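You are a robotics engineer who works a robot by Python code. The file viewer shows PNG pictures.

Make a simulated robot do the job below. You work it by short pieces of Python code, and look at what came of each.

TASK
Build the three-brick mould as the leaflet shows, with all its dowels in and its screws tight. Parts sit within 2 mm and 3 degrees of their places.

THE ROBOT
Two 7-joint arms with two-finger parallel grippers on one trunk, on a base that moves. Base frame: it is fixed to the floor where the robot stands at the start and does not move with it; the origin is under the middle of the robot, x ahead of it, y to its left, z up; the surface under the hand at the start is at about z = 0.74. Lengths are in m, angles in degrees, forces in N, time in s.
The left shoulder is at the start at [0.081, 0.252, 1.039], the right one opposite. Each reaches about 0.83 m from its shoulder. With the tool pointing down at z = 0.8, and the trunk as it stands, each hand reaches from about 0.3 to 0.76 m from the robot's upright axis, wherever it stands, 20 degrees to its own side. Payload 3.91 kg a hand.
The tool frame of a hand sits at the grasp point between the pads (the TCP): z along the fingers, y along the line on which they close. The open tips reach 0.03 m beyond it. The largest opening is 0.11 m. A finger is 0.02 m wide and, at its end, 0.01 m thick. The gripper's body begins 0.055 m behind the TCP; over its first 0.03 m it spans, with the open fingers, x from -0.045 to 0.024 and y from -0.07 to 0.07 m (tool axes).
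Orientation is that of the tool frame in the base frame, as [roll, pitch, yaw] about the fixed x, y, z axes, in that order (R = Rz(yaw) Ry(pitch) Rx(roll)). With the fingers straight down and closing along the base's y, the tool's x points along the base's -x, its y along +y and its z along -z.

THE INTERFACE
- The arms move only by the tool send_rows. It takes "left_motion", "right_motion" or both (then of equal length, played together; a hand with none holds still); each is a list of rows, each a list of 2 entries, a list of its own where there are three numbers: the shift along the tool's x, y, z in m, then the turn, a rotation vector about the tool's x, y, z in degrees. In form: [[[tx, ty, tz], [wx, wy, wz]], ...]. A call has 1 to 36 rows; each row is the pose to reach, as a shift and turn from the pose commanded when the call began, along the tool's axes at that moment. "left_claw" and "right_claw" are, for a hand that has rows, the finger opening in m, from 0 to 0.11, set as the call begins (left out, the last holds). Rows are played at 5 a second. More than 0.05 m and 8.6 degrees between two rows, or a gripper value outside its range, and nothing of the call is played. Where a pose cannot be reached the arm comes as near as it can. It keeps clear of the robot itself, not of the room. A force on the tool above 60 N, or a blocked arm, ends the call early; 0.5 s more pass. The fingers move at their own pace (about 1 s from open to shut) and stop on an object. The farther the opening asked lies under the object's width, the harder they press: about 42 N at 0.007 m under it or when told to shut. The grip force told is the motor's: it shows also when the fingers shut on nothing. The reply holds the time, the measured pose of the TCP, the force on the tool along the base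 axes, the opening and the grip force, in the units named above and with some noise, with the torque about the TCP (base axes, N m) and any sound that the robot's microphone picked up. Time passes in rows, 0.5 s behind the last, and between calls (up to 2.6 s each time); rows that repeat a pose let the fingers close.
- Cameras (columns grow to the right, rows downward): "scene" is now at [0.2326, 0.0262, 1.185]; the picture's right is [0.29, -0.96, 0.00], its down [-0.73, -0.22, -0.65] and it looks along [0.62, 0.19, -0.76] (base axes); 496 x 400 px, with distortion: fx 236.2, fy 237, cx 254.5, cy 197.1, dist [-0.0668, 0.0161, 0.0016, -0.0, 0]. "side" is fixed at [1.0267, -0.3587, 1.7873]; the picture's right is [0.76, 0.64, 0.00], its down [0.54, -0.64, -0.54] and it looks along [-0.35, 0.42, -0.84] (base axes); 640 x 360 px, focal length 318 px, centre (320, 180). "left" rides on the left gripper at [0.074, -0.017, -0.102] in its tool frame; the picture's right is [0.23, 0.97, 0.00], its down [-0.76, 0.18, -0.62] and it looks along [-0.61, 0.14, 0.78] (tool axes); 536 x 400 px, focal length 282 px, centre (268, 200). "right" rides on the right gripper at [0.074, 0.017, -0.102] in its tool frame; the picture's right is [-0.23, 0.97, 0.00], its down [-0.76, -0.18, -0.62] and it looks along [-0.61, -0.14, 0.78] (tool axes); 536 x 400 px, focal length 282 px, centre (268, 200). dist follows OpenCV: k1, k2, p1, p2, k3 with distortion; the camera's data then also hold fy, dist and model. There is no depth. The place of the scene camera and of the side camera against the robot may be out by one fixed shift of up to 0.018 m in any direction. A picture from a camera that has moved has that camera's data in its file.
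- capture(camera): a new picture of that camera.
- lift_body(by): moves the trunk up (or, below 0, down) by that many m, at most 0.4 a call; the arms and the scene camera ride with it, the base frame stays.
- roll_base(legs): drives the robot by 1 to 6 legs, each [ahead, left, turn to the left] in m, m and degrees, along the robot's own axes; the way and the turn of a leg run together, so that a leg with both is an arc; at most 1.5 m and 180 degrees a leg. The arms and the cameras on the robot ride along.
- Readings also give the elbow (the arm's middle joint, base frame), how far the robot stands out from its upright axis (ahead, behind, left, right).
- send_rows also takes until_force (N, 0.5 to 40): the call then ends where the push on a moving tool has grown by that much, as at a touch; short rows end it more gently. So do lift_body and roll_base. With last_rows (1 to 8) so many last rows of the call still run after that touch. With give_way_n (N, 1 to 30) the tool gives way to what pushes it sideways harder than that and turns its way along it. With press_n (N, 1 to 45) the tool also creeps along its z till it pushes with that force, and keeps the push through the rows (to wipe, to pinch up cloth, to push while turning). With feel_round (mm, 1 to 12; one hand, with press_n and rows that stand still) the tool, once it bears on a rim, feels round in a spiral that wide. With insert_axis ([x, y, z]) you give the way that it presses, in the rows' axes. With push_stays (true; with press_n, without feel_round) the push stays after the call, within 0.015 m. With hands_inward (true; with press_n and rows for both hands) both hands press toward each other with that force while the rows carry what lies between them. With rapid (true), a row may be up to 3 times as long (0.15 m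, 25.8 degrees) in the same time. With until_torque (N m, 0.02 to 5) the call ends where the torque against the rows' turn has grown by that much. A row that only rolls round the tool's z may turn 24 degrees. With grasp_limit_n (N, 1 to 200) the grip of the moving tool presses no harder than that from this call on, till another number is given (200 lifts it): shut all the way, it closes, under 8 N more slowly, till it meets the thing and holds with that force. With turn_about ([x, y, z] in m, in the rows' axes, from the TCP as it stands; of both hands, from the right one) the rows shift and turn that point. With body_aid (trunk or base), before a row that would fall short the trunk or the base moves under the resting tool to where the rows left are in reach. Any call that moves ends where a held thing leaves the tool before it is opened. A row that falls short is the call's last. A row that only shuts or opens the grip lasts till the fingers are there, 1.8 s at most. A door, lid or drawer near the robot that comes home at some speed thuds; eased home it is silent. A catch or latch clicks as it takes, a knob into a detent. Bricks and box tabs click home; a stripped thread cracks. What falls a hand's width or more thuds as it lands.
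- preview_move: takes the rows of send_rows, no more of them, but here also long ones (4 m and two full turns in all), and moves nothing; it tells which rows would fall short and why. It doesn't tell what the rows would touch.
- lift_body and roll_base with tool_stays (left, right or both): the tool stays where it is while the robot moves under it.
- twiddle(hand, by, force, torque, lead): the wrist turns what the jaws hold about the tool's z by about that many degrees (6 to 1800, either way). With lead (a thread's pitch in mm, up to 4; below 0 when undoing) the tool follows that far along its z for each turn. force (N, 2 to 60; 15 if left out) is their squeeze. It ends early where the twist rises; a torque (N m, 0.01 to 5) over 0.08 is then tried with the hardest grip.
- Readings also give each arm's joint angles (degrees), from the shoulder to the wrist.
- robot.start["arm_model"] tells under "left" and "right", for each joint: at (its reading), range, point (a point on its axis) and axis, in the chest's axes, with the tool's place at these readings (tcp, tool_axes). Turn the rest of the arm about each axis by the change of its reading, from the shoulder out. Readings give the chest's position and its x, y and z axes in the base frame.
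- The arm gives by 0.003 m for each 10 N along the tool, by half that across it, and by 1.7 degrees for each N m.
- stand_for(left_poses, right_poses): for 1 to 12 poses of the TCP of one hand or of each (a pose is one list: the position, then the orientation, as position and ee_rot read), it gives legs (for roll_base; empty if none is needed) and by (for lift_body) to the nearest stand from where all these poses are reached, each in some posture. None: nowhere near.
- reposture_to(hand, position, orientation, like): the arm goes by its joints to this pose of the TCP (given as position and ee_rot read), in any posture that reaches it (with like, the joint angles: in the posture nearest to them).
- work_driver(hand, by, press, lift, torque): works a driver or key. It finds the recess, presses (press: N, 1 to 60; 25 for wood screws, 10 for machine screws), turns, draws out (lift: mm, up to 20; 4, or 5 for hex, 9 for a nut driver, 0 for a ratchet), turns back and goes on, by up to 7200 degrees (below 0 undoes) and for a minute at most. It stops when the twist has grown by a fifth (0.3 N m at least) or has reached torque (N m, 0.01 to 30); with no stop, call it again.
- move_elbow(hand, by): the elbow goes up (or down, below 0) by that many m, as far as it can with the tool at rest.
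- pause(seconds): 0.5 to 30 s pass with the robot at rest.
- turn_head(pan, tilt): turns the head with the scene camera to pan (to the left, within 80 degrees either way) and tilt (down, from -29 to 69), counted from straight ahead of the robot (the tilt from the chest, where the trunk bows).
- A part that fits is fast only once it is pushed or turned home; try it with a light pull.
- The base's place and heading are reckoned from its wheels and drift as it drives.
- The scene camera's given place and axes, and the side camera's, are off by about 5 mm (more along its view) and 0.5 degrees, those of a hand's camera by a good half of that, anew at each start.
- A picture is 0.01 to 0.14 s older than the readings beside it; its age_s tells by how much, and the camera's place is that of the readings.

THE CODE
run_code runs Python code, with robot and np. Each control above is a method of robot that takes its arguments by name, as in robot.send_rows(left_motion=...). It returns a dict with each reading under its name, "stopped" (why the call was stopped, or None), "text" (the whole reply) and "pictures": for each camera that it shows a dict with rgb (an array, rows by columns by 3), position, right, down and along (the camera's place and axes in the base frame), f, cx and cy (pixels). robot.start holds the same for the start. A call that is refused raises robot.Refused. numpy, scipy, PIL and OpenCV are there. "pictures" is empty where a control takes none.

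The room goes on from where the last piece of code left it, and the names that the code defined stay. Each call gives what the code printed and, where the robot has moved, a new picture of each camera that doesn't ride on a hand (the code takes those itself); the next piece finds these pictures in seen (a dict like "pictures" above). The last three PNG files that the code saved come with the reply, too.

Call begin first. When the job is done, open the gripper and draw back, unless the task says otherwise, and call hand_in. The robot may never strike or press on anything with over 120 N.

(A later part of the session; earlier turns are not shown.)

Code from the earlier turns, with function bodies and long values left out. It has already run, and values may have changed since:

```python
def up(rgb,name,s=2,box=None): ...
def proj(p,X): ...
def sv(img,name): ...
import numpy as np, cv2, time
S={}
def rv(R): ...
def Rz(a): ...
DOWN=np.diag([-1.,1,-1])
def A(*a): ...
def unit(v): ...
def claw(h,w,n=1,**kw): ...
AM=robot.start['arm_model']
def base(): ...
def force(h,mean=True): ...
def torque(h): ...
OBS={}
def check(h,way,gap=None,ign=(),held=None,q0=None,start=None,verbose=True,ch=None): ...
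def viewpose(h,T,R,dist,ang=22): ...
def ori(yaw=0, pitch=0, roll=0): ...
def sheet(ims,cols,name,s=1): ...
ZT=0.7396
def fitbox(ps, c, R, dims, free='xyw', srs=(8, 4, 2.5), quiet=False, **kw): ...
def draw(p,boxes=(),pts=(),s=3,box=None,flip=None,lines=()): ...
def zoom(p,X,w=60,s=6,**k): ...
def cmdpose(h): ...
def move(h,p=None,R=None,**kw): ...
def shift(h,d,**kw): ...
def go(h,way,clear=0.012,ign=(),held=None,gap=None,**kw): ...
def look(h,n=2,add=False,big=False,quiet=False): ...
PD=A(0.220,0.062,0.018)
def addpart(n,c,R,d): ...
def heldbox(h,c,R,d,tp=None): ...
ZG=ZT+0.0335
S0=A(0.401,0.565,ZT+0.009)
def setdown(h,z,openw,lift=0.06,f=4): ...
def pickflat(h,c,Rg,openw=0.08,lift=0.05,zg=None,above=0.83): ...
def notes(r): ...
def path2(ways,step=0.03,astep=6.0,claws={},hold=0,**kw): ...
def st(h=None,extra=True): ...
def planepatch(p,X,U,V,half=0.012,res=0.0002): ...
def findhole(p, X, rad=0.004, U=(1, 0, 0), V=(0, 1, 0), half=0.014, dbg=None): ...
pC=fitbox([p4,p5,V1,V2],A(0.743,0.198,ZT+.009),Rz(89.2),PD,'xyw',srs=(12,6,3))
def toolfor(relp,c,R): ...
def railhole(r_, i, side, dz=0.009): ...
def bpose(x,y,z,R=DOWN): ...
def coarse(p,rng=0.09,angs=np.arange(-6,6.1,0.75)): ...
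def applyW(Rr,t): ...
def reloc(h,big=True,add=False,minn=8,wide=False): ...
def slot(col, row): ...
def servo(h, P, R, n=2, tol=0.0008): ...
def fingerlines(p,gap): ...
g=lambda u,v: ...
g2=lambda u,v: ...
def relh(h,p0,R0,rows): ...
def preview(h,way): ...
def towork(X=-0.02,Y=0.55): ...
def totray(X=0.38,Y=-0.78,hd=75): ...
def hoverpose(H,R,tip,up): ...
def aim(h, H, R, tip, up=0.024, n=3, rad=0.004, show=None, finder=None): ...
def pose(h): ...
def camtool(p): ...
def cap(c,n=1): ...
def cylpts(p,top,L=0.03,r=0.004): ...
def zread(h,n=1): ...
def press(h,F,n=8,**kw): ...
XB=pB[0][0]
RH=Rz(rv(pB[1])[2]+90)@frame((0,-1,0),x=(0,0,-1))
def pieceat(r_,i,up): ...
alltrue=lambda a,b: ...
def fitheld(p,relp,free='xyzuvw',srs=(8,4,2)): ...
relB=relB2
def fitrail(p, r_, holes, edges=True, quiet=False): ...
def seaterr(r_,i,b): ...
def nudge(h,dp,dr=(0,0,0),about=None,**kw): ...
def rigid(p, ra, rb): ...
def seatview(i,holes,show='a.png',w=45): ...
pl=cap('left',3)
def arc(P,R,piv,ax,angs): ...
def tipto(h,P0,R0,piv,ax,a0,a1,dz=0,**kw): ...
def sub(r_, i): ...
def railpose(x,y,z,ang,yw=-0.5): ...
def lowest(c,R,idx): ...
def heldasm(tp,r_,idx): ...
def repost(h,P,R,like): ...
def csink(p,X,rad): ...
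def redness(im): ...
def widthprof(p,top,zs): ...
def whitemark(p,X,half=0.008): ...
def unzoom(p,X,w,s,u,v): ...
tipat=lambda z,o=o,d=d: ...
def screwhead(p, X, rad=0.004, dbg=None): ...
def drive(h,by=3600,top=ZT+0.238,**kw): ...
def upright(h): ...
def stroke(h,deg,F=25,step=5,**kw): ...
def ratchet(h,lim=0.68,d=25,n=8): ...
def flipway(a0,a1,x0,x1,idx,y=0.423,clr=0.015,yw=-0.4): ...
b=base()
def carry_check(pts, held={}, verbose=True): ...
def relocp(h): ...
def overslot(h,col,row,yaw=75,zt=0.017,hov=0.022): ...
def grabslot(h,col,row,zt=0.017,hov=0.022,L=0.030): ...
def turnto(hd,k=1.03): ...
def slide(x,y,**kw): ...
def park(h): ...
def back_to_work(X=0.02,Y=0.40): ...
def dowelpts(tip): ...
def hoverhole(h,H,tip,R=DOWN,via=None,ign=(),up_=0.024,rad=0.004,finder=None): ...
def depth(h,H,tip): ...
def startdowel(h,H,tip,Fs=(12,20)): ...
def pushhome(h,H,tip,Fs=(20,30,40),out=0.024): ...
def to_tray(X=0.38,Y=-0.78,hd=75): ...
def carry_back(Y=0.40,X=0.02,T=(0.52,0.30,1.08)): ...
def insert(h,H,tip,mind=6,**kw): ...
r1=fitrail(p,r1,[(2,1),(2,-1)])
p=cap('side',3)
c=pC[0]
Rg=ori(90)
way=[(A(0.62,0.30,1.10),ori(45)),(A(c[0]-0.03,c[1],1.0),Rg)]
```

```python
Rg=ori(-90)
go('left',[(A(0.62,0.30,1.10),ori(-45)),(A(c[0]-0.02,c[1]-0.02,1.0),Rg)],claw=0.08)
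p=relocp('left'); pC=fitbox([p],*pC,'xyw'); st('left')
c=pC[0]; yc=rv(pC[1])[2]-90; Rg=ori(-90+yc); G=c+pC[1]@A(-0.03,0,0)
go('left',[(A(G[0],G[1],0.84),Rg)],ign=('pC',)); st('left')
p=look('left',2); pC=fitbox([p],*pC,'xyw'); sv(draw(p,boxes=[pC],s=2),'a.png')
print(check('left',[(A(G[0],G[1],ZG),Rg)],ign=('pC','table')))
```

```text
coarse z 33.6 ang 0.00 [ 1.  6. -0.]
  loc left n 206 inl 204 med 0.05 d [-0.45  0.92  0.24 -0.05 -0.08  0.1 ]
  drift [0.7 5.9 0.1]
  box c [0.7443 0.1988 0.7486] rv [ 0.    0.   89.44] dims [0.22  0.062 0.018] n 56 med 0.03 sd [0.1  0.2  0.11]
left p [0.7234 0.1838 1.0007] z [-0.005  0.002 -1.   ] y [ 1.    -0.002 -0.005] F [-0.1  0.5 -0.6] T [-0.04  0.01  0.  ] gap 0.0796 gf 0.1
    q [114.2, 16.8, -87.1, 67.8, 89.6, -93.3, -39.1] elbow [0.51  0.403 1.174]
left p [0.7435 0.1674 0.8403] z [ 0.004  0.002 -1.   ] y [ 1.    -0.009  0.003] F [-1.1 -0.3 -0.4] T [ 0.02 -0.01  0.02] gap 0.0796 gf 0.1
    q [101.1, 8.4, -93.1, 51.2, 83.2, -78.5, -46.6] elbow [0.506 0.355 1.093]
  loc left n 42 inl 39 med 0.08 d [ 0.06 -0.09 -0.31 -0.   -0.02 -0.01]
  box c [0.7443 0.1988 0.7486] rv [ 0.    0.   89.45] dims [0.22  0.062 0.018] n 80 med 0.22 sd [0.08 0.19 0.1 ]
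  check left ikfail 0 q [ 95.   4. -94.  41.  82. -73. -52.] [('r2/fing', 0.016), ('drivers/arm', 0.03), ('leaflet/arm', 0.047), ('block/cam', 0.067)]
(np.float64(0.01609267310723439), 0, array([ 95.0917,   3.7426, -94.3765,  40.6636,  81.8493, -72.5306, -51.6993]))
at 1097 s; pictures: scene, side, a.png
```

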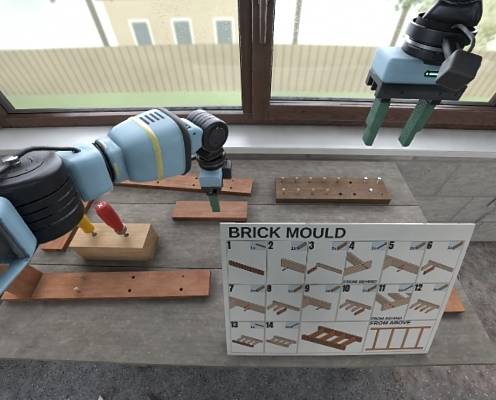

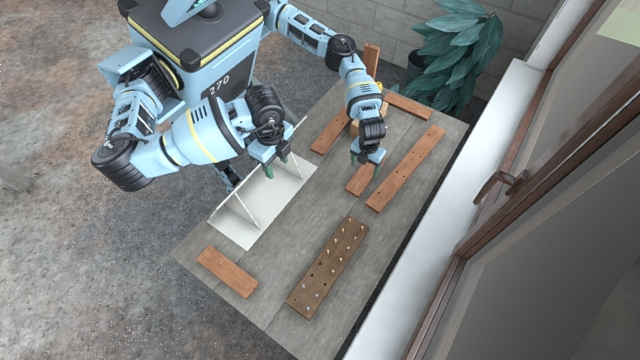

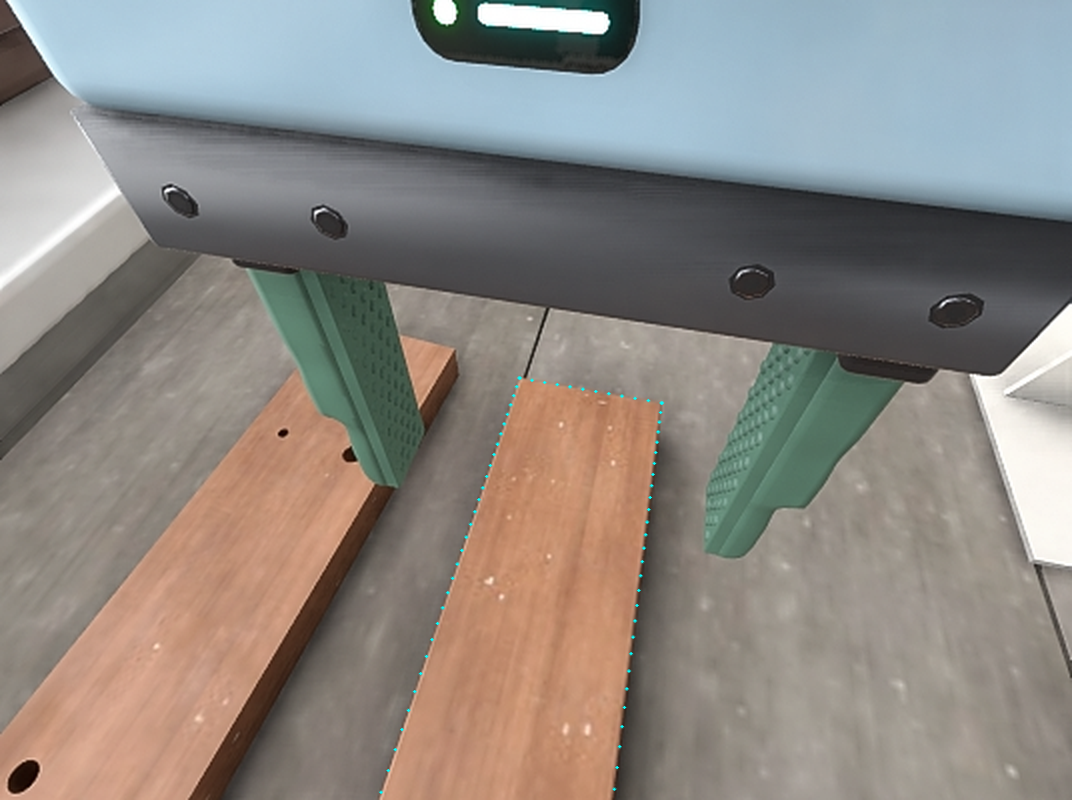

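```python
tp=pickflat('left',G,Rg)
relC=(tp[1].T@(pC[0]-tp[0]),tp[1].T@pC[1]); relC[0][1]=0; print(relC)
HC=heldbox('left',*pC,tp=tp); del OBS['pC']
pc,Rc=cmdpose('left')
go('left',[(A(pc[0]-0.02,pc[1]+0.03,1.08),Rc),(A(0.56,0.34,1.11),Rc)],held=HC)
print(carry_check([(0.04,0.10,0),(0.02,0.44,0)],held={'left':HC}))
slide(0.04,0.10); slide(0.02,0.43); print(base())
go('right',[(A(0.50,0.28,1.10),DOWN)]); p=relocp('right'); st()
```

```text
left p [0.7448 0.1697 0.7725] z [ 0.004  0.002 -1.   ] y [ 1.    -0.009  0.003] F [0.1 0.1 0.1] T [0.01 0.04 0.02] gap 0.0617 gf 42.0
left p [0.7445 0.1682 0.8243] z [ 0.003 -0.    -1.   ] y [ 1.    -0.007  0.003] F [ 0.2 -0.  -1.2] T [-0.02  0.    0.02] gap 0.0617 gf 41.9
(array([0.029 , 0.    , 0.0239]), array([[ 1.    ,  0.0008,  0.0017],
       [ 0.0008, -1.    ,  0.0035],
       [ 0.0017, -0.0035, -1.    ]]))
  carry [(('right', 'leaflet'), 0.068), (('left', 'piece'), 0.099), (('left', 'leaflet'), 0.132), (('left', 'drivers'), 0.136)]
0.06769999999999943
[ 0.0172  0.4313 -0.506 ]
  coarse z 26.5 ang 0.75 [-2. -2. -0.]
  loc right n 122 inl 117 med 0.10 d [-0.54  1.29  0.08 -0.08 -0.08 -0.34]
  drift [-3.2 -5.1  0.4]
left p [0.4512 0.6856 1.1091] z [ 0.002 -0.    -1.   ] y [ 1.    -0.007  0.002] F [ 0.6 -0.6 -1.8] T [-0.05 -0.02  0.02] gap 0.0617 gf 42.4
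    q [122.8, 54.1, -78.4, 113.7, 103.2, -105.2, -28.6] elbow [0.286 0.932 1.212]
right p [0.4965 0.2794 1.1014] z [-0.002 -0.    -1.   ] y [-0.005  1.     0.   ] F [-0.5 -0.5  0.4] T [ 0.01 -0.01  0.03] gap 0.0494 gf 0.1
    q [126.6, 34.7, -86.5, 100.8, 103.0, -98.7, 67.3] elbow [0.355 0.014 1.237]
at 1113 s; pictures: scene, side
```

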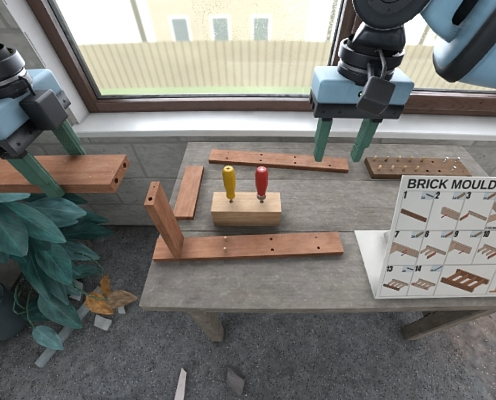

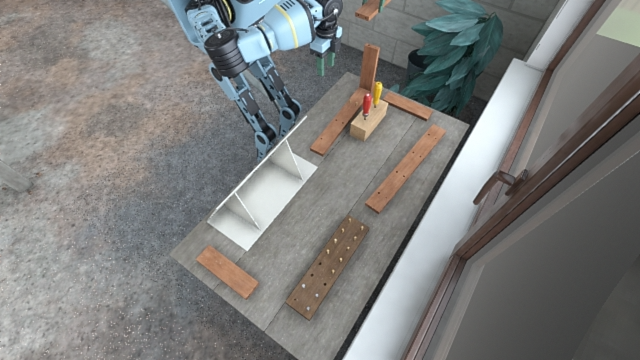

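```python
Ps,Rs_=toolfor(relC,S0,Rz(90)); print(Ps,rv(Rs_@ori(-90).T))
go('left',[(A(0.39,0.55,1.08),Rs_),(A(0.39,Ps[1],0.90),Rs_),(Ps+A(0,0,0.03),Rs_)],held=HC); st('left')
p=look('left',2); 
setdown('left',Ps[2],0.08,lift=0.07)
p=look('left',3); pS=fitbox([p],S0,Rz(90),PD,'xyw'); sv(draw(p,boxes=[pS],s=2),'a.png')
```

```text
[0.4009 0.5359 0.7725] [ 0.1001 -0.2     0.0435]
left p [0.3995 0.5346 0.8034] z [ 0.003 -0.002 -1.   ] y [1.    0.002 0.003] F [ 0.   0.5 -1.9] T [-0.02 -0.02  0.04] gap 0.0617 gf 41.8
    q [95.9, 31.9, -102.3, 114.2, 66.8, -77.2, -3.4] elbow [0.356 0.834 1.073]
  loc: too few matches 0
  stopped: stopped in row 7 (left hand): the force on the tool changed by as much as was asked
left p [0.4003 0.5376 0.7728] z [-0.     0.002 -1.   ] y [ 1.     0.003 -0.   ] F [-0.7  0.3  0.5] T [-0.07  0.    0.02] gap 0.0617 gf 41.7
  loc left n 8 inl 8 med 0.05 d [ 0.17 -2.89  0.08 -0.02  0.    0.03]
  box c [0.4005 0.5639 0.7486] rv [ 0.    0.   90.16] dims [0.22  0.062 0.018] n 77 med 0.19 sd [0.08 0.16 0.09]
at 1122 s; pictures: scene, side, a.png
```

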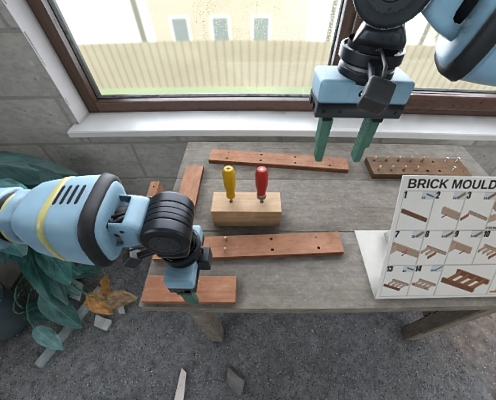

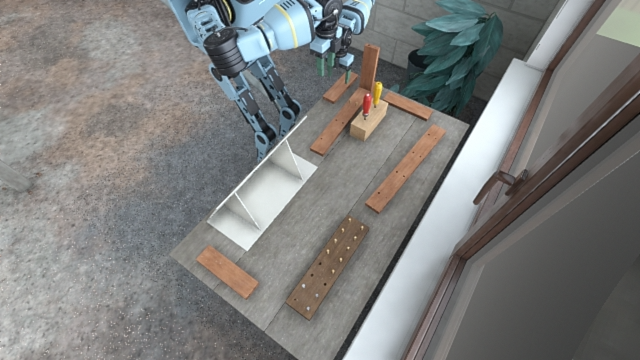

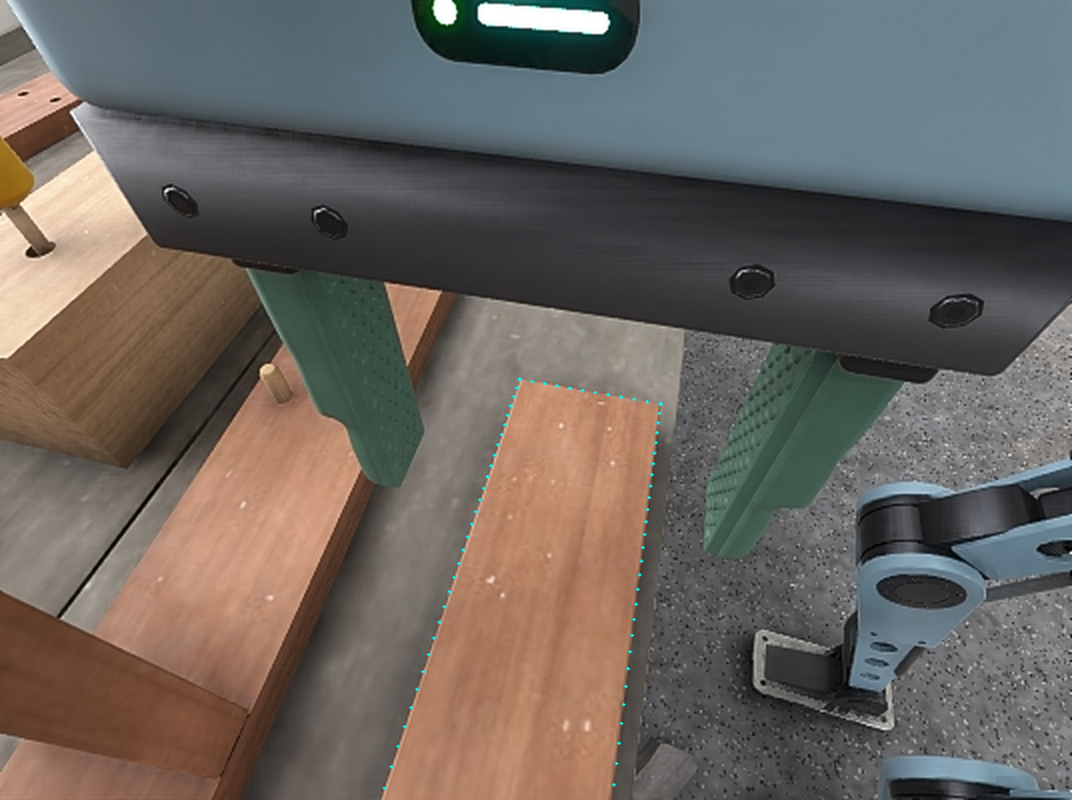

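```python
addpart('pS',*pS); XB=pS[0][0]; YE=pS[0][1]+0.11
def endpick_approach():
    way=[(A(0.38,0.55,0.90),ori(-90)),(A(0.38,0.70,0.90),ori(-90)),(A(0.40,0.76,0.89),ori(-90)),(A(XB,0.75,0.84),ori(-90,0,-45)),(A(XB,0.73,0.756),RH)]
    print(check('left',way,gap=0.08))
    go('left',way,claw=0.08,clear=0.01); st('left')
endpick_approach()
print(check('left',[(A(XB,0.636,ZT+0.014),RH)],ign=('pS',)))
p=cap('left',2); sv(draw(p,boxes=[pS],s=2),'a.png')
```

```text
check left ikfail 0 q [  48.   52.  -64.   62.  164.  -84. -132.] [('table/fing', 0.017), ('piece/arm', 0.022), ('piece/body', 0.024), ('pS/fing', 0.026)]
(np.float64(0.01673752658613481), 0, array([  48.4534,   51.7977,  -64.1449,   61.6662,  163.9969,  -83.5665, -132.2085]))
left p [0.4016 0.7299 0.757 ] z [-0.005 -1.    -0.002] y [ 1.    -0.005  0.005] F [-0.1  0.  -0.4] T [-0.02 -0.02  0.01] gap 0.0796 gf 0.1
    q [49.5, 52.1, -65.9, 61.1, 165.0, -83.9, -133.0] elbow [0.181 0.929 0.973]
  check left ikfail 0 q [  48.   48.  -66.   73.  163.  -69. -131.] [('table/fing', 0.004), ('table/body', 0.008), ('r1/body', 0.017), ('r1/fing', 0.017)]
(np.float64(0.0040000000000000036), 0, array([  47.7748,   47.9907,  -65.7176,   72.9272,  162.5454,  -68.8792, -130.5545]))
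at 1128 s; pictures: scene, side, a.png
```

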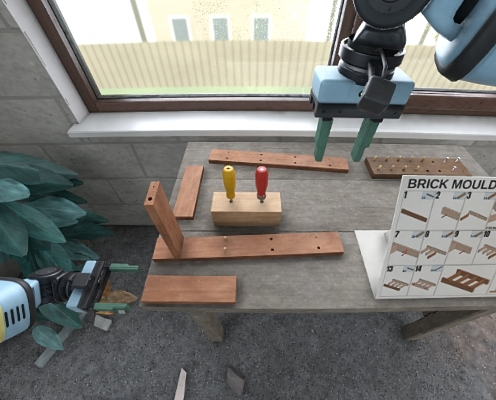

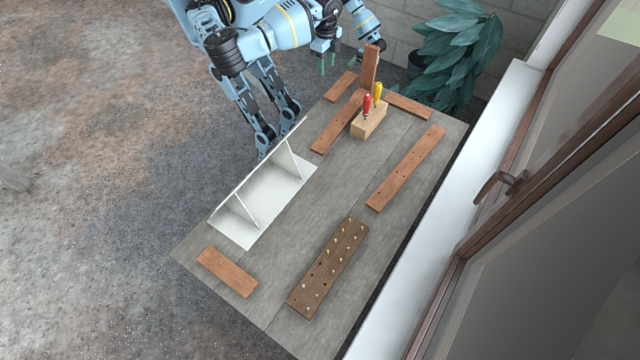

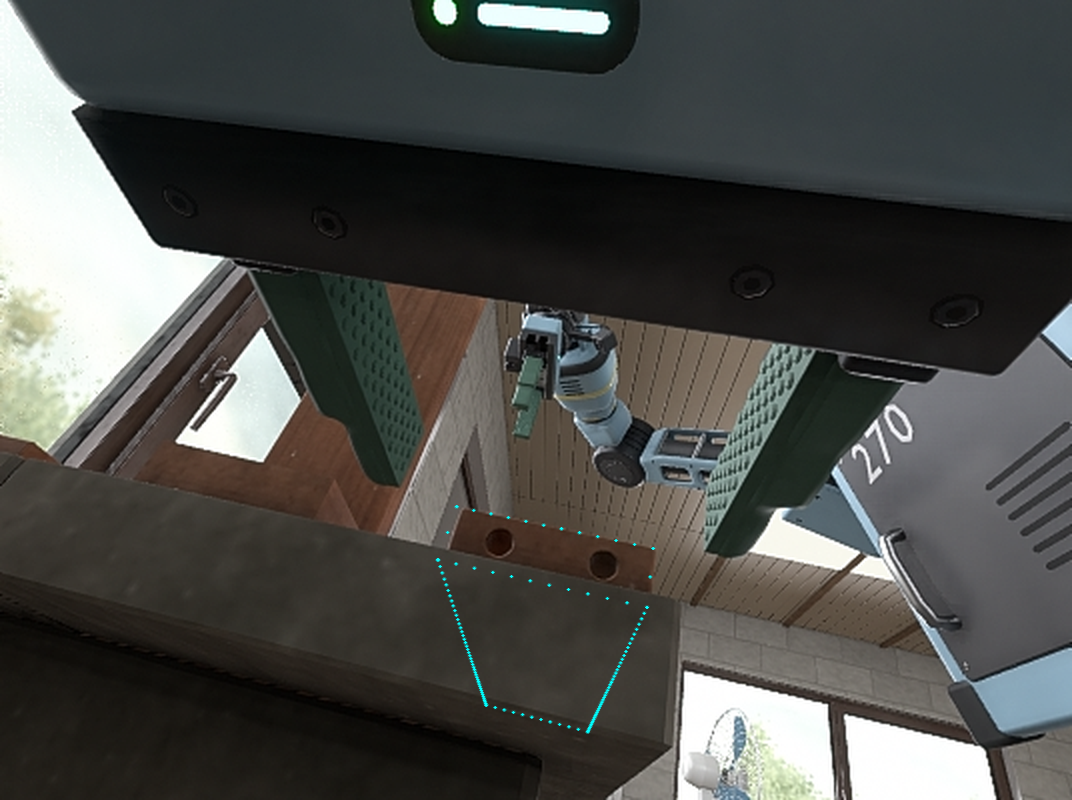

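```python
def endpick():
    r=move('left',A(XB,0.69,ZT+0.0145),RH,step=0.012)
    r=move('left',A(XB,0.636,ZT+0.014),RH,step=0.005,until_force=5)
    if r['stopped']: st('left'); raise RuntimeError('touched')
    claw('left',0,2); st('left',False); tp=pose('left')
    assert abs(S['left_finger_gap']-0.0615)<0.003
    Rp=pS[1]@Rz(180)      # piece x axis away from the hand
    rel_=(tp[1].T@(pS[0]-tp[0]),tp[1].T@Rp); rel_[0][1]=0
    shift('left',[0,0,0.04],step=0.008,hold=2); st('left',False); del OBS['pS']
    return rel_
print(relB)
relP=endpick(); print(relP)
HP=heldbox('left',relP[0],relP[1],PD,tp=(np.zeros(3),np.eye(3)))
print(toolfor(relP,*pieceat(r1,1,0.05)), toolfor(relB,*pieceat(r1,1,0.05)))
```

```text
(array([0.0036, 0.0006, 0.0731]), array([[-0.0062,  0.001 , -1.    ],
       [ 0.    ,  1.    ,  0.001 ],
       [ 1.    , -0.    , -0.0062]]))
left p [0.3999 0.6371 0.7538] z [-0.005 -1.     0.004] y [ 1.    -0.005  0.003] F [-0.1  0.3 -0.1] T [-0.06  0.02  0.07] gap 0.0619 gf 41.8
left p [0.4013 0.6356 0.7932] z [-0.005 -1.     0.001] y [ 1.    -0.005  0.005] F [ 0.2 -0.4 -1.5] T [ 0.12 -0.    0.  ] gap 0.0619 gf 42.3
(array([0.0055, 0.    , 0.0732]), array([[ 0.0041,  0.0033, -1.    ],
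       [ 0.008 ,  1.    ,  0.0033],
       [ 1.    , -0.008 ,  0.0041]]))
(array([0.5135, 0.4812, 0.9908]), array([[-0.0369,  0.9993, -0.0078],
       [ 0.9993,  0.0369, -0.0044],
       [-0.0041, -0.008 , -1.    ]])) (array([0.5122, 0.4823, 0.9907]), array([[-0.0391,  0.9992, -0.0003],
       [ 0.9992,  0.0391,  0.0062],
       [ 0.0062, -0.    , -1.    ]]))
at 1134 s; pictures: scene, side
```

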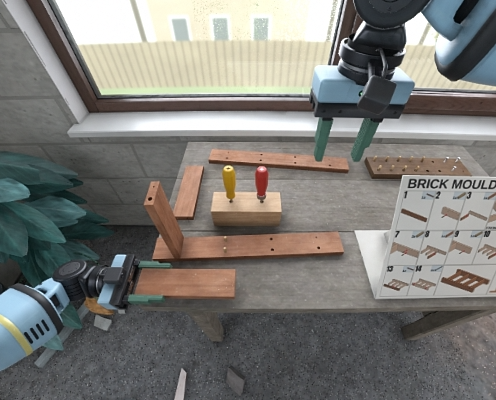

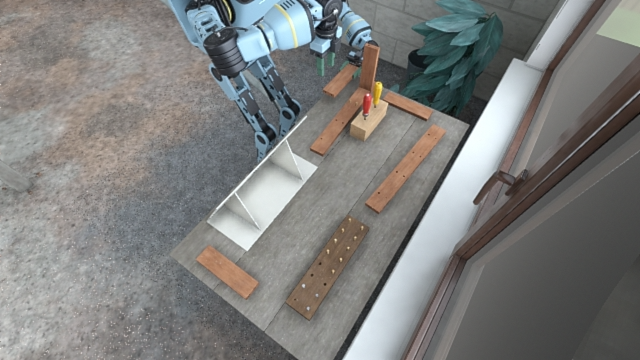

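```python
relB=relP
Ph,Rh=toolfor(relB,*pieceat(r1,1,0.045))
way=[(A(0.37,0.66,0.88),RH),(A(0.37,0.63,0.99),ori(-90,0,-45)),(A(0.38,0.52,1.03),ori(-90)),(Ph+A(0,0,0.035),Rh),(Ph,Rh)]
print(check('left',way,held=HP)); go('left',way,held=HP); st('left')
P,R=viewpose('right',railhole(r1,1,0,0.02),Rz(45)@ori(0,42,0),0.265)
addpart('held',*pieceat(r1,1,0.045))
go('right',[(A(0.44,0.28,1.0),ori(20,10,0)),(P+A(-0.03,-0.06,0.03),R),(P,R)],claw=0.09); del OBS['held']; st('right')
pl=cap('left',3); b,relB=fitheld(pl,relB); print(relB)
sv(draw(pl,boxes=[b,r1],s=2),'b.png')
e,a,bot=seatview(1,[(2,1),(2,-1)])
```

```text
check left ikfail 0 q [ 100.   17.  -71.   92.   78. -105.  -17.] [('r1/body', 0.022), ('piece/fing', 0.031), ('table/arm', 0.034), ('r1/fing', 0.038)]
(np.float64(0.022222080205364536), 0, array([  99.6637,   17.3592,  -70.7332,   92.2086,   77.5345, -105.1115,  -16.9607]))
left p [0.5145 0.4816 0.9878] z [-0.003 -0.007 -1.   ] y [ 0.999  0.033 -0.003] F [ 0.   0.1 -3.1] T [-0.03 -0.01  0.  ] gap 0.0619 gf 42.3
    q [107.5, 19.9, -81.2, 92.9, 85.1, -96.7, -15.9] elbow [0.392 0.767 1.142]
Traceback (most recent call last):
  File "code140", line 6, in <module>
    addpart('held',*pieceat(r1,1,0.045))
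    ~~~~~~~^^^^^^^^^^^^^^^^^^^^^^^^^^^^^
TypeError: addpart() missing 1 required positional argument: 'd'
at 1140 s; pictures: scene, side
```

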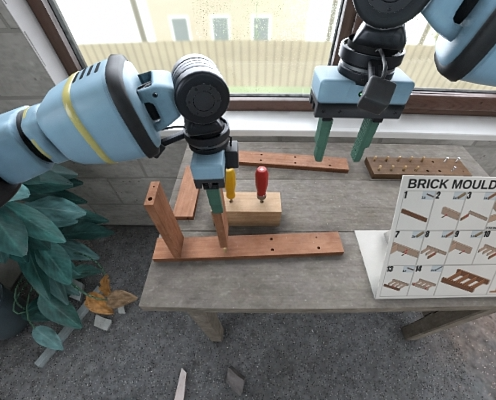

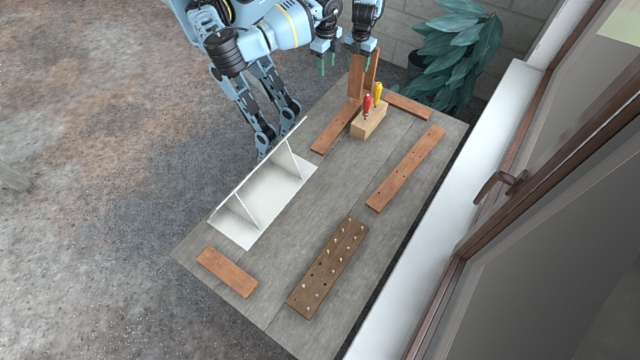

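```python
addpart('held',*pieceat(r1,1,0.045),PD)
go('right',[(A(0.44,0.28,1.0),ori(20,10,0)),(P+A(-0.03,-0.06,0.03),R),(P,R)],claw=0.09); del OBS['held']; st('right')
pl=cap('left',3); b,relB=fitheld(pl,relB); print(relB)
sv(draw(pl,boxes=[b,r1],s=2),'b.png')
e,a,bot=seatview(1,[(2,1),(2,-1)])
```

```text
right p [0.4231 0.418  0.8598] z [ 0.469  0.472 -0.747] y [-0.706  0.708  0.004] F [-0.7  0.5 -0.3] T [0.01 0.02 0.  ] gap 0.0896 gf 0.0
    q [93.2, 31.7, -103.0, 125.6, 24.0, -59.6, 66.4] elbow [0.348 0.029 1.058]
  box c [0.5137 0.4868 0.912 ] rv [ 67.36  70.5  -67.87] dims [0.22  0.062 0.018] n 265 med 0.09 sd [0.03 0.06 0.1  0.03 0.03 0.14]
(array([0.0039, 0.0004, 0.0739]), array([[ 0.0037,  0.0065, -1.    ],
       [ 0.0015,  1.    ,  0.0065],
       [ 1.    , -0.0015,  0.0037]]))
  rail right [0.5151 0.4252 0.7486] yaw 92.27 holes 2
left [ -0.2   0.1 -44.4] right [ -4.9  -1.8 -43.5] joint [ -0.2   1.8 -45.6] ang [ 0.12 -0.31 -0.02]
at 1143 s; pictures: scene, side, b.png, a.png
```

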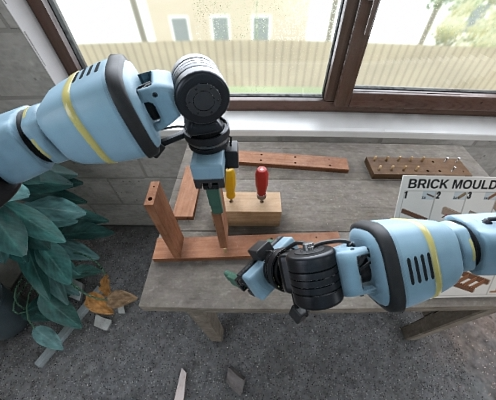

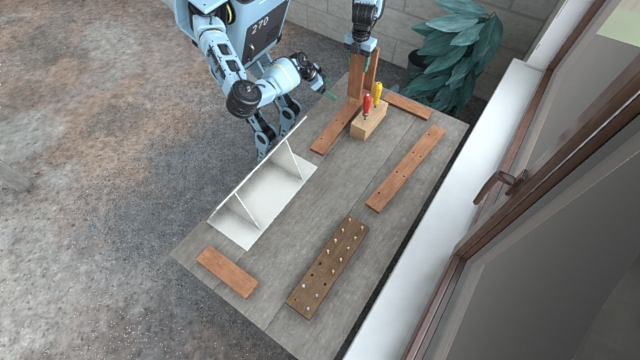

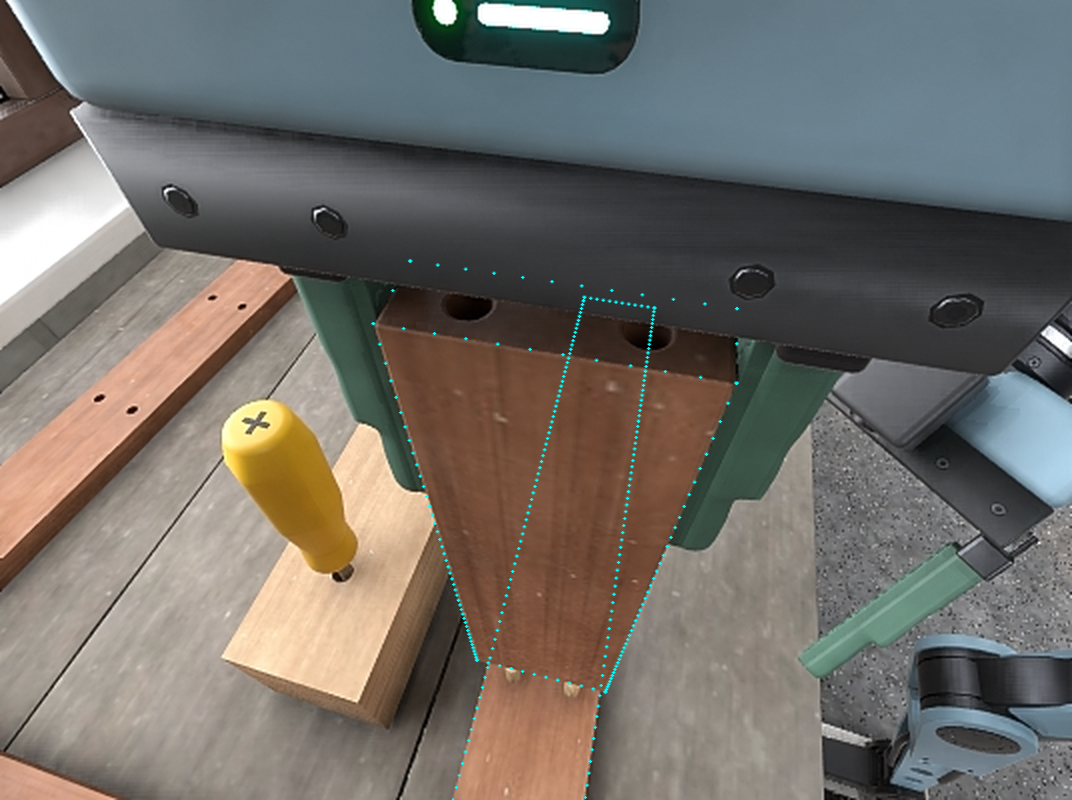

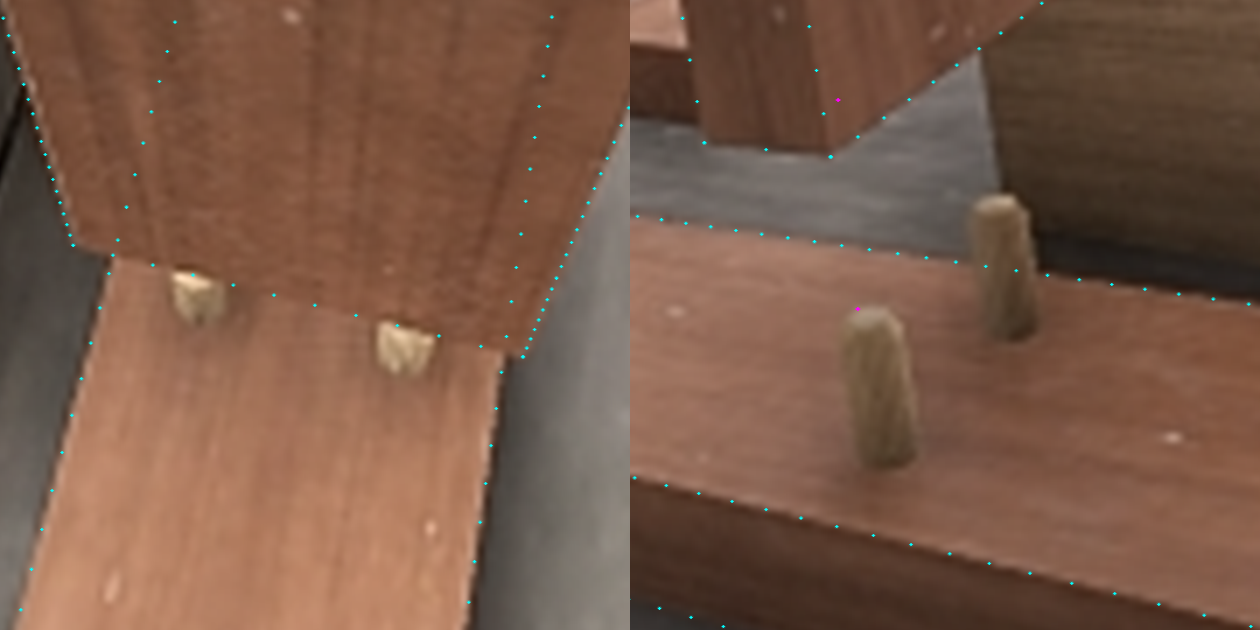

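```python
nudge('left',A(e[0],e[1]*0.7,-0.021),a*0.8,about=bot,step=0.007,hold=2)
e,a,bot=seatview(1,[(2,1),(2,-1)],w=35); e2,a2,_=seatview(1,[(2,1),(2,-1)],w=35)
```

```text
rail right [0.5151 0.4253 0.7486] yaw 92.25 holes 2
left [  1.1   0.6 -22.8] right [ -4.4  -2.5 -20.7] joint [  1.1   1.6 -23.8] ang [ 0.19 -0.25  0.1 ]
  rail right [0.5151 0.4253 0.7486] yaw 92.25 holes 2
left [  1.1   0.6 -22.8] right [ -4.4  -2.5 -20.7] joint [  1.1   1.6 -23.8] ang [ 0.19 -0.25  0.1 ]
at 1145 s; pictures: scene, side, a.png
```

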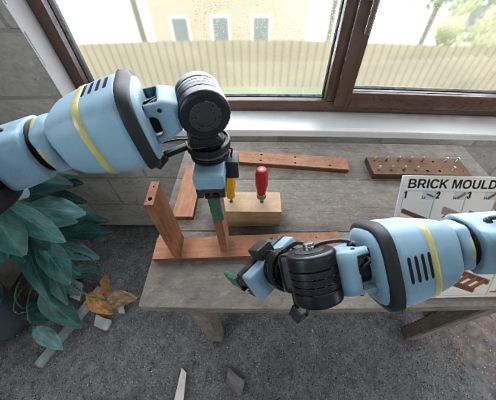

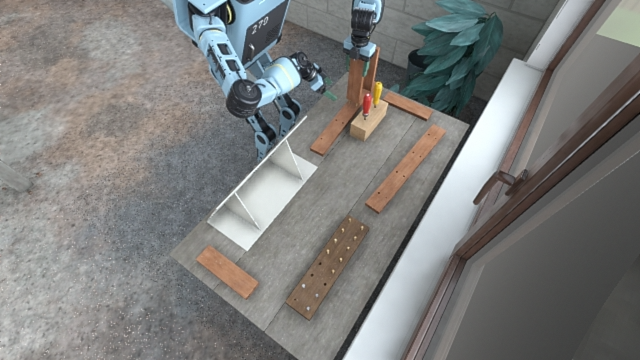

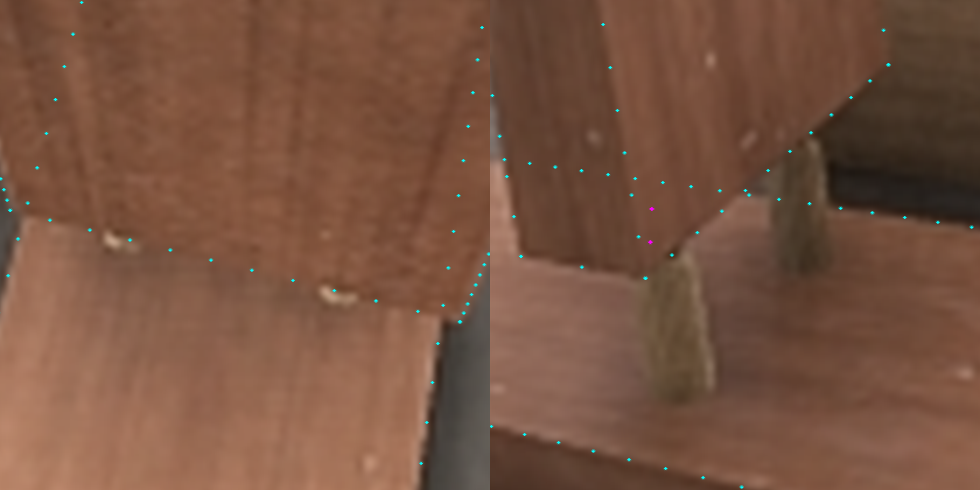

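```python
nudge('left',A(0.001,0,0.02),step=0.007,hold=2)
def dowelring(H,zs=(0,0.009,0.018),r=0.004):
    return [H+A(r*np.cos(t),r*np.sin(t),z) for z in zs for t in np.linspace(0,2*np.pi,10,endpoint=False)]
pl=cap('left',3); pr=cap('right',3)
rr=fitrail(pr,r1,[(2,1),(2,-1)]); rl=fitbox([pl],*rr,'x',srs=(5,2.5))
for i,s_ in((2,1),(2,-1)): print(findhole(pr,railhole(rr,i,s_)),railhole(rr,i,s_))
sheet([zoom(pl,railhole(rl,1,0),30,11,pts=sum([dowelring(railhole(rl,1,s_),(0,)) for s_ in(1,-1)],[])),zoom(pr,railhole(rr,1,0,0.02),30,11,pts=sum([dowelring(railhole(rr,1,s_),(0,0.018)) for s_ in(1,-1)],[]))],2,'a.png')
```

```text
rail right [0.515  0.4253 0.7486] yaw 92.27 holes 2
  box c [0.514  0.4253 0.7486] rv [ 0.    0.   92.27] dims [0.501 0.062 0.018] n 27 med 0.17 sd [0.12]
(array([0.5016, 0.3631, 0.7576]), np.float64(0.003738708732436923), 0.7343092560768127) [0.5015 0.3631 0.7576]
(array([0.5333, 0.3644, 0.7576]), np.float64(0.003687588227711578), 0.6919146180152893) [0.5335 0.3644 0.7576]
at 1146 s; pictures: scene, side, a.png
```

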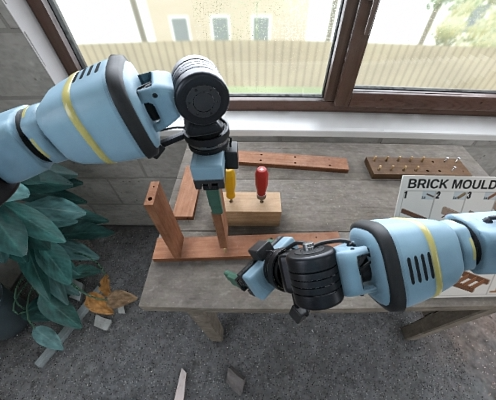

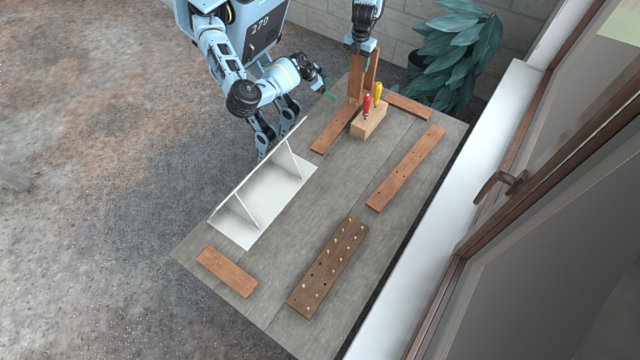

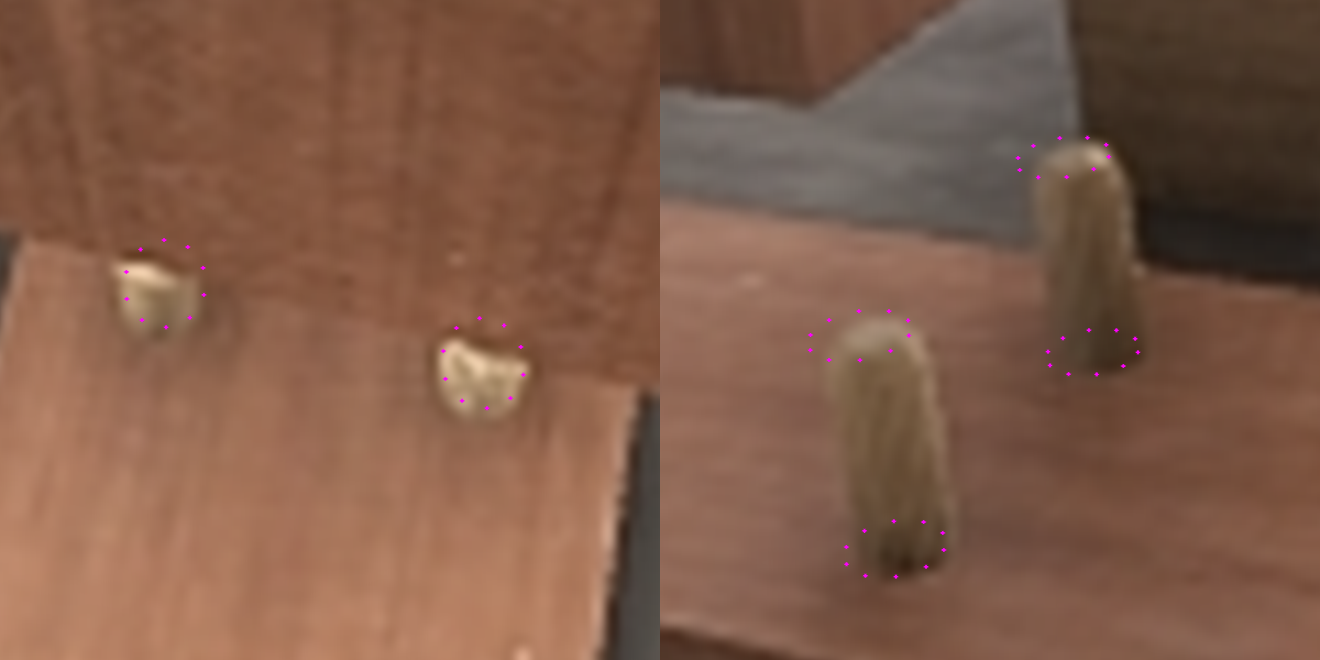

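```python
def dowelstrip(p,H,z0=-0.003,z1=0.024,half=0.009,res=0.0001):
    d=unit((H-p['position'])*A(1,1,0)); U=A(d[1],-d[0],0)   # to the right as seen
    s=np.arange(-half,half+res/2,res); z=np.arange(z1,z0,-res)
    P=H+s[None,:,None]*U+z[:,None,None]*A(0,0,1.); uv=proj(p,P.reshape(-1,3)).reshape(len(z),len(s),2).astype(np.float32)
    return cv2.remap(p['rgb'],uv[...,0],uv[...,1],cv2.INTER_CUBIC),s,z
ims=[]
for s_ in(1,-1):
    im,s,z=dowelstrip(pr,railhole(rr,1,s_)); f=im.astype(float); hue=(f[...,1]-f[...,2])/(f[...,0]-f[...,2]+15)
    for zz in(0.002,0.005,0.008,0.011,0.014):
        k=np.abs(z-zz)<0.001; v=hue[k].mean(0); bg=(v[:15].mean()+v[-15:].mean())/2; w=np.clip(v-(bg+v.max())/2,0,None)>0
        print(s_,zz,'centre %.2f width %.1f'%(s[w].mean()*1000,w.sum()*0.1))
    o=im.copy(); o[:,[50,130]]=(255,0,255); ims+=[im,o,np.clip(hue*400,0,255).astype(np.uint8)[...,None].repeat(3,2)]
sheet(ims,6,'a.png',1.3)
```

```text
1 0.002 centre 1.20 width 7.7
1 0.005 centre 1.15 width 7.8
1 0.008 centre 1.10 width 8.1
1 0.011 centre 1.10 width 7.9
1 0.014 centre 1.05 width 8.2
-1 0.002 centre 1.45 width 7.6
-1 0.005 centre 1.45 width 7.8
-1 0.008 centre 1.20 width 7.7
-1 0.011 centre 1.20 width 8.7
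-1 0.014 centre 1.65 width 9.0
at 1146 s; pictures: a.png
```

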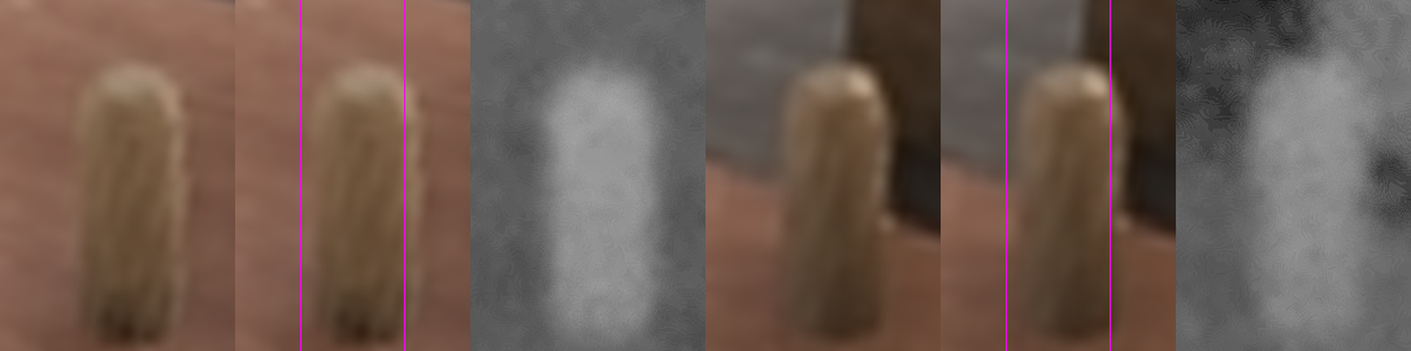

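```python
def dowellat(p,H,zs=(0.003,0.006,0.009,0.012)):
    im,s,z=dowelstrip(p,H); f=im.astype(float); hue=(f[...,1]-f[...,2])/(f[...,0]-f[...,2]+15); o=[]
    for zz in zs:
        v=hue[np.abs(z-zz)<0.001].mean(0); bg=(v[:15].mean()+v[-15:].mean())/2; w=v>(bg+v.max())/2
        if 65<w.sum()<95: o.append(s[w].mean())
    return np.median(o) if o else np.nan
def seatview2(i,holes,sides=(1,-1),show='a.png',w=40):
    pl=cap('left',3); pr=cap('right',3); tp=pl['tcp']
    bl=(tp[0]+tp[1]@relB[0],tp[1]@relB[1],PD)
    rr=fitrail(pr,r1,holes,quiet=True); H=railhole(rr,i,1); d=unit((H-pr['position'])*A(1,1,0)); U=A(d[1],-d[0],0)
    la=[dowellat(pr,railhole(rr,i,s_)) for s_ in sides]; rr=(rr[0]+U*(la[0] if np.isfinite(la[0]) else np.nanmean(la)),rr[1],rr[2])
    br=fitbox([pr],*bl,'xyz',loose=alltrue,step=0.002,srs=(6,4,2.5),quiet=True)
    rl=fitbox([pl],*rr,'x',srs=(5,2.5),quiet=True)
    eL,a=seaterr(rl,i,bl); eR,_=seaterr(rr,i,br); d=unit(br[0]+br[1]@A(.11,0,0)-pr['position']); k=(eR[0]-eL[0])/d[0]; e=eR-d*k
    print('lat',np.round(np.array(la)*1000,1),'left',(eL*1000).round(1),'right',(eR*1000).round(1),'joint',(e*1000).round(1),'ang',a.round(2))
    sheet([zoom(pl,railhole(rl,i,0),w,7,boxes=[rl,bl]),zoom(pr,railhole(rr,i,0,0.02),w,7,boxes=[br],pts=[railhole(rr,i,1,0.009+0.019),br[0]+br[1]@A(.11,-.016,0)])],2,show)
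    return e,a,bl[0]+bl[1]@A(.11,0,0)
e,a,bot=seatview2(1,[(2,1),(2,-1)])
nudge('left',A(e[0],e[1],e[2]+0.024),a*0.8,about=bot,step=0.007,hold=2)
e,a,bot=seatview2(1,[(2,1),(2,-1)])
```

```text
lat [1.1 1.2] left [  0.   -0.5 -43.4] right [ -4.4  -2.9 -41.8] joint [  0.    0.5 -43.8] ang [ 0.22 -0.31 -0.  ]
lat [1.1 1.3] left [ -1.2   0.9 -23.1] right [ -6.   -3.2 -21.2] joint [ -1.2   0.4 -23.9] ang [0.19 0.26 0.04]
at 1147 s; pictures: scene, side, a.png
```

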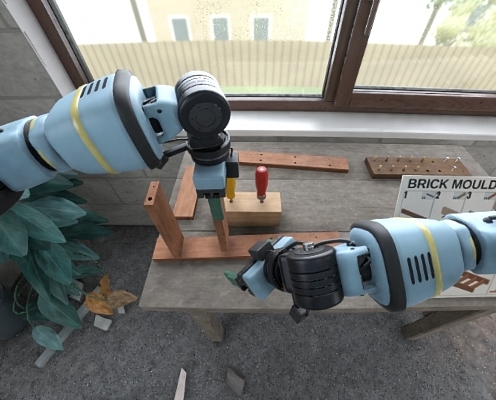

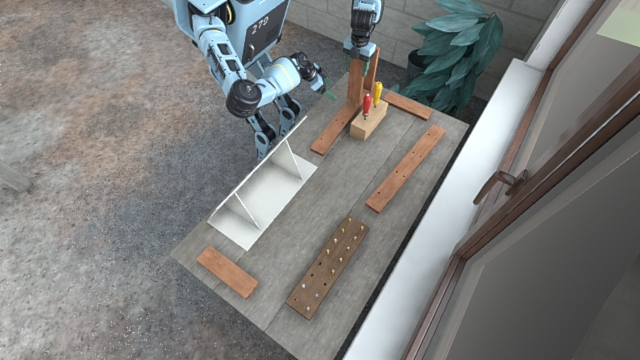

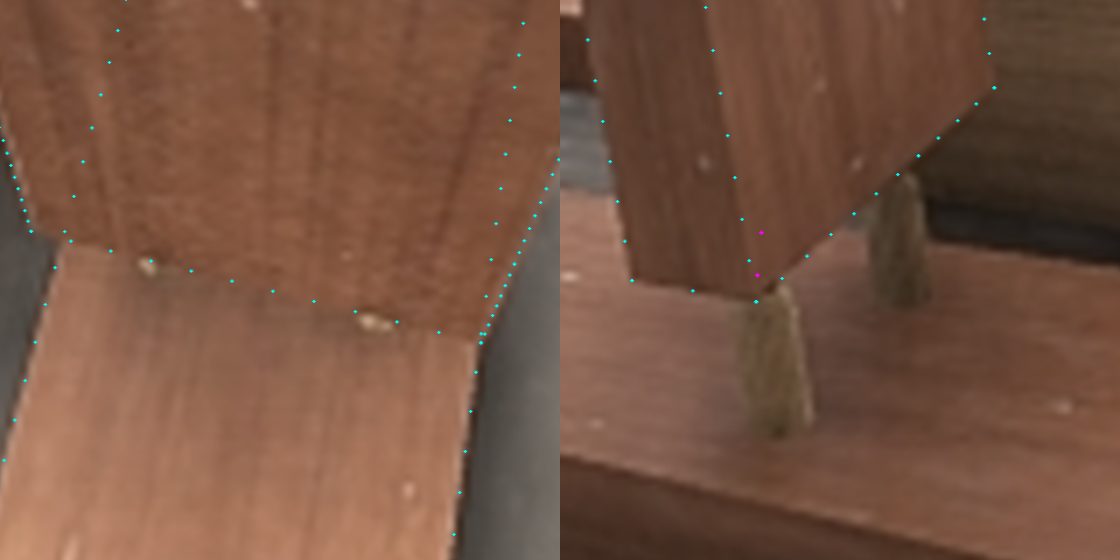

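```python
def gapnow(i):
    pr=cap('right',2); pl=cap('left',2); tp=pl['tcp']; bl=(tp[0]+tp[1]@relB[0],tp[1]@relB[1],PD)
    sv(zoom(pr,railhole(r1,i,0,0.02),40,9),'a.png')
    return round((pose('left')[0][2]-(relB[0][2]+0.11)-ZT-0.018)*1000,1)
nudge('left',A(-0.0009,0.0003,-0.002),hold=1)
r=nudge('left',A(0,0,-0.012),step=0.0015,until_force=4); print('gap',gapnow(1),force('left'))
press('left',10,8); print('gap',gapnow(1),force('left'),torque('left'))
```

```text
stopped: stopped in row 9 (left hand): the force on the tool changed by as much as was asked
gap 14.4 [-0.3 -0.7 -3.6]
gap 12.9 [0.01 0.57 7.63] [0.16 0.02 0.08]
at 1151 s; pictures: scene, side, a.png
```

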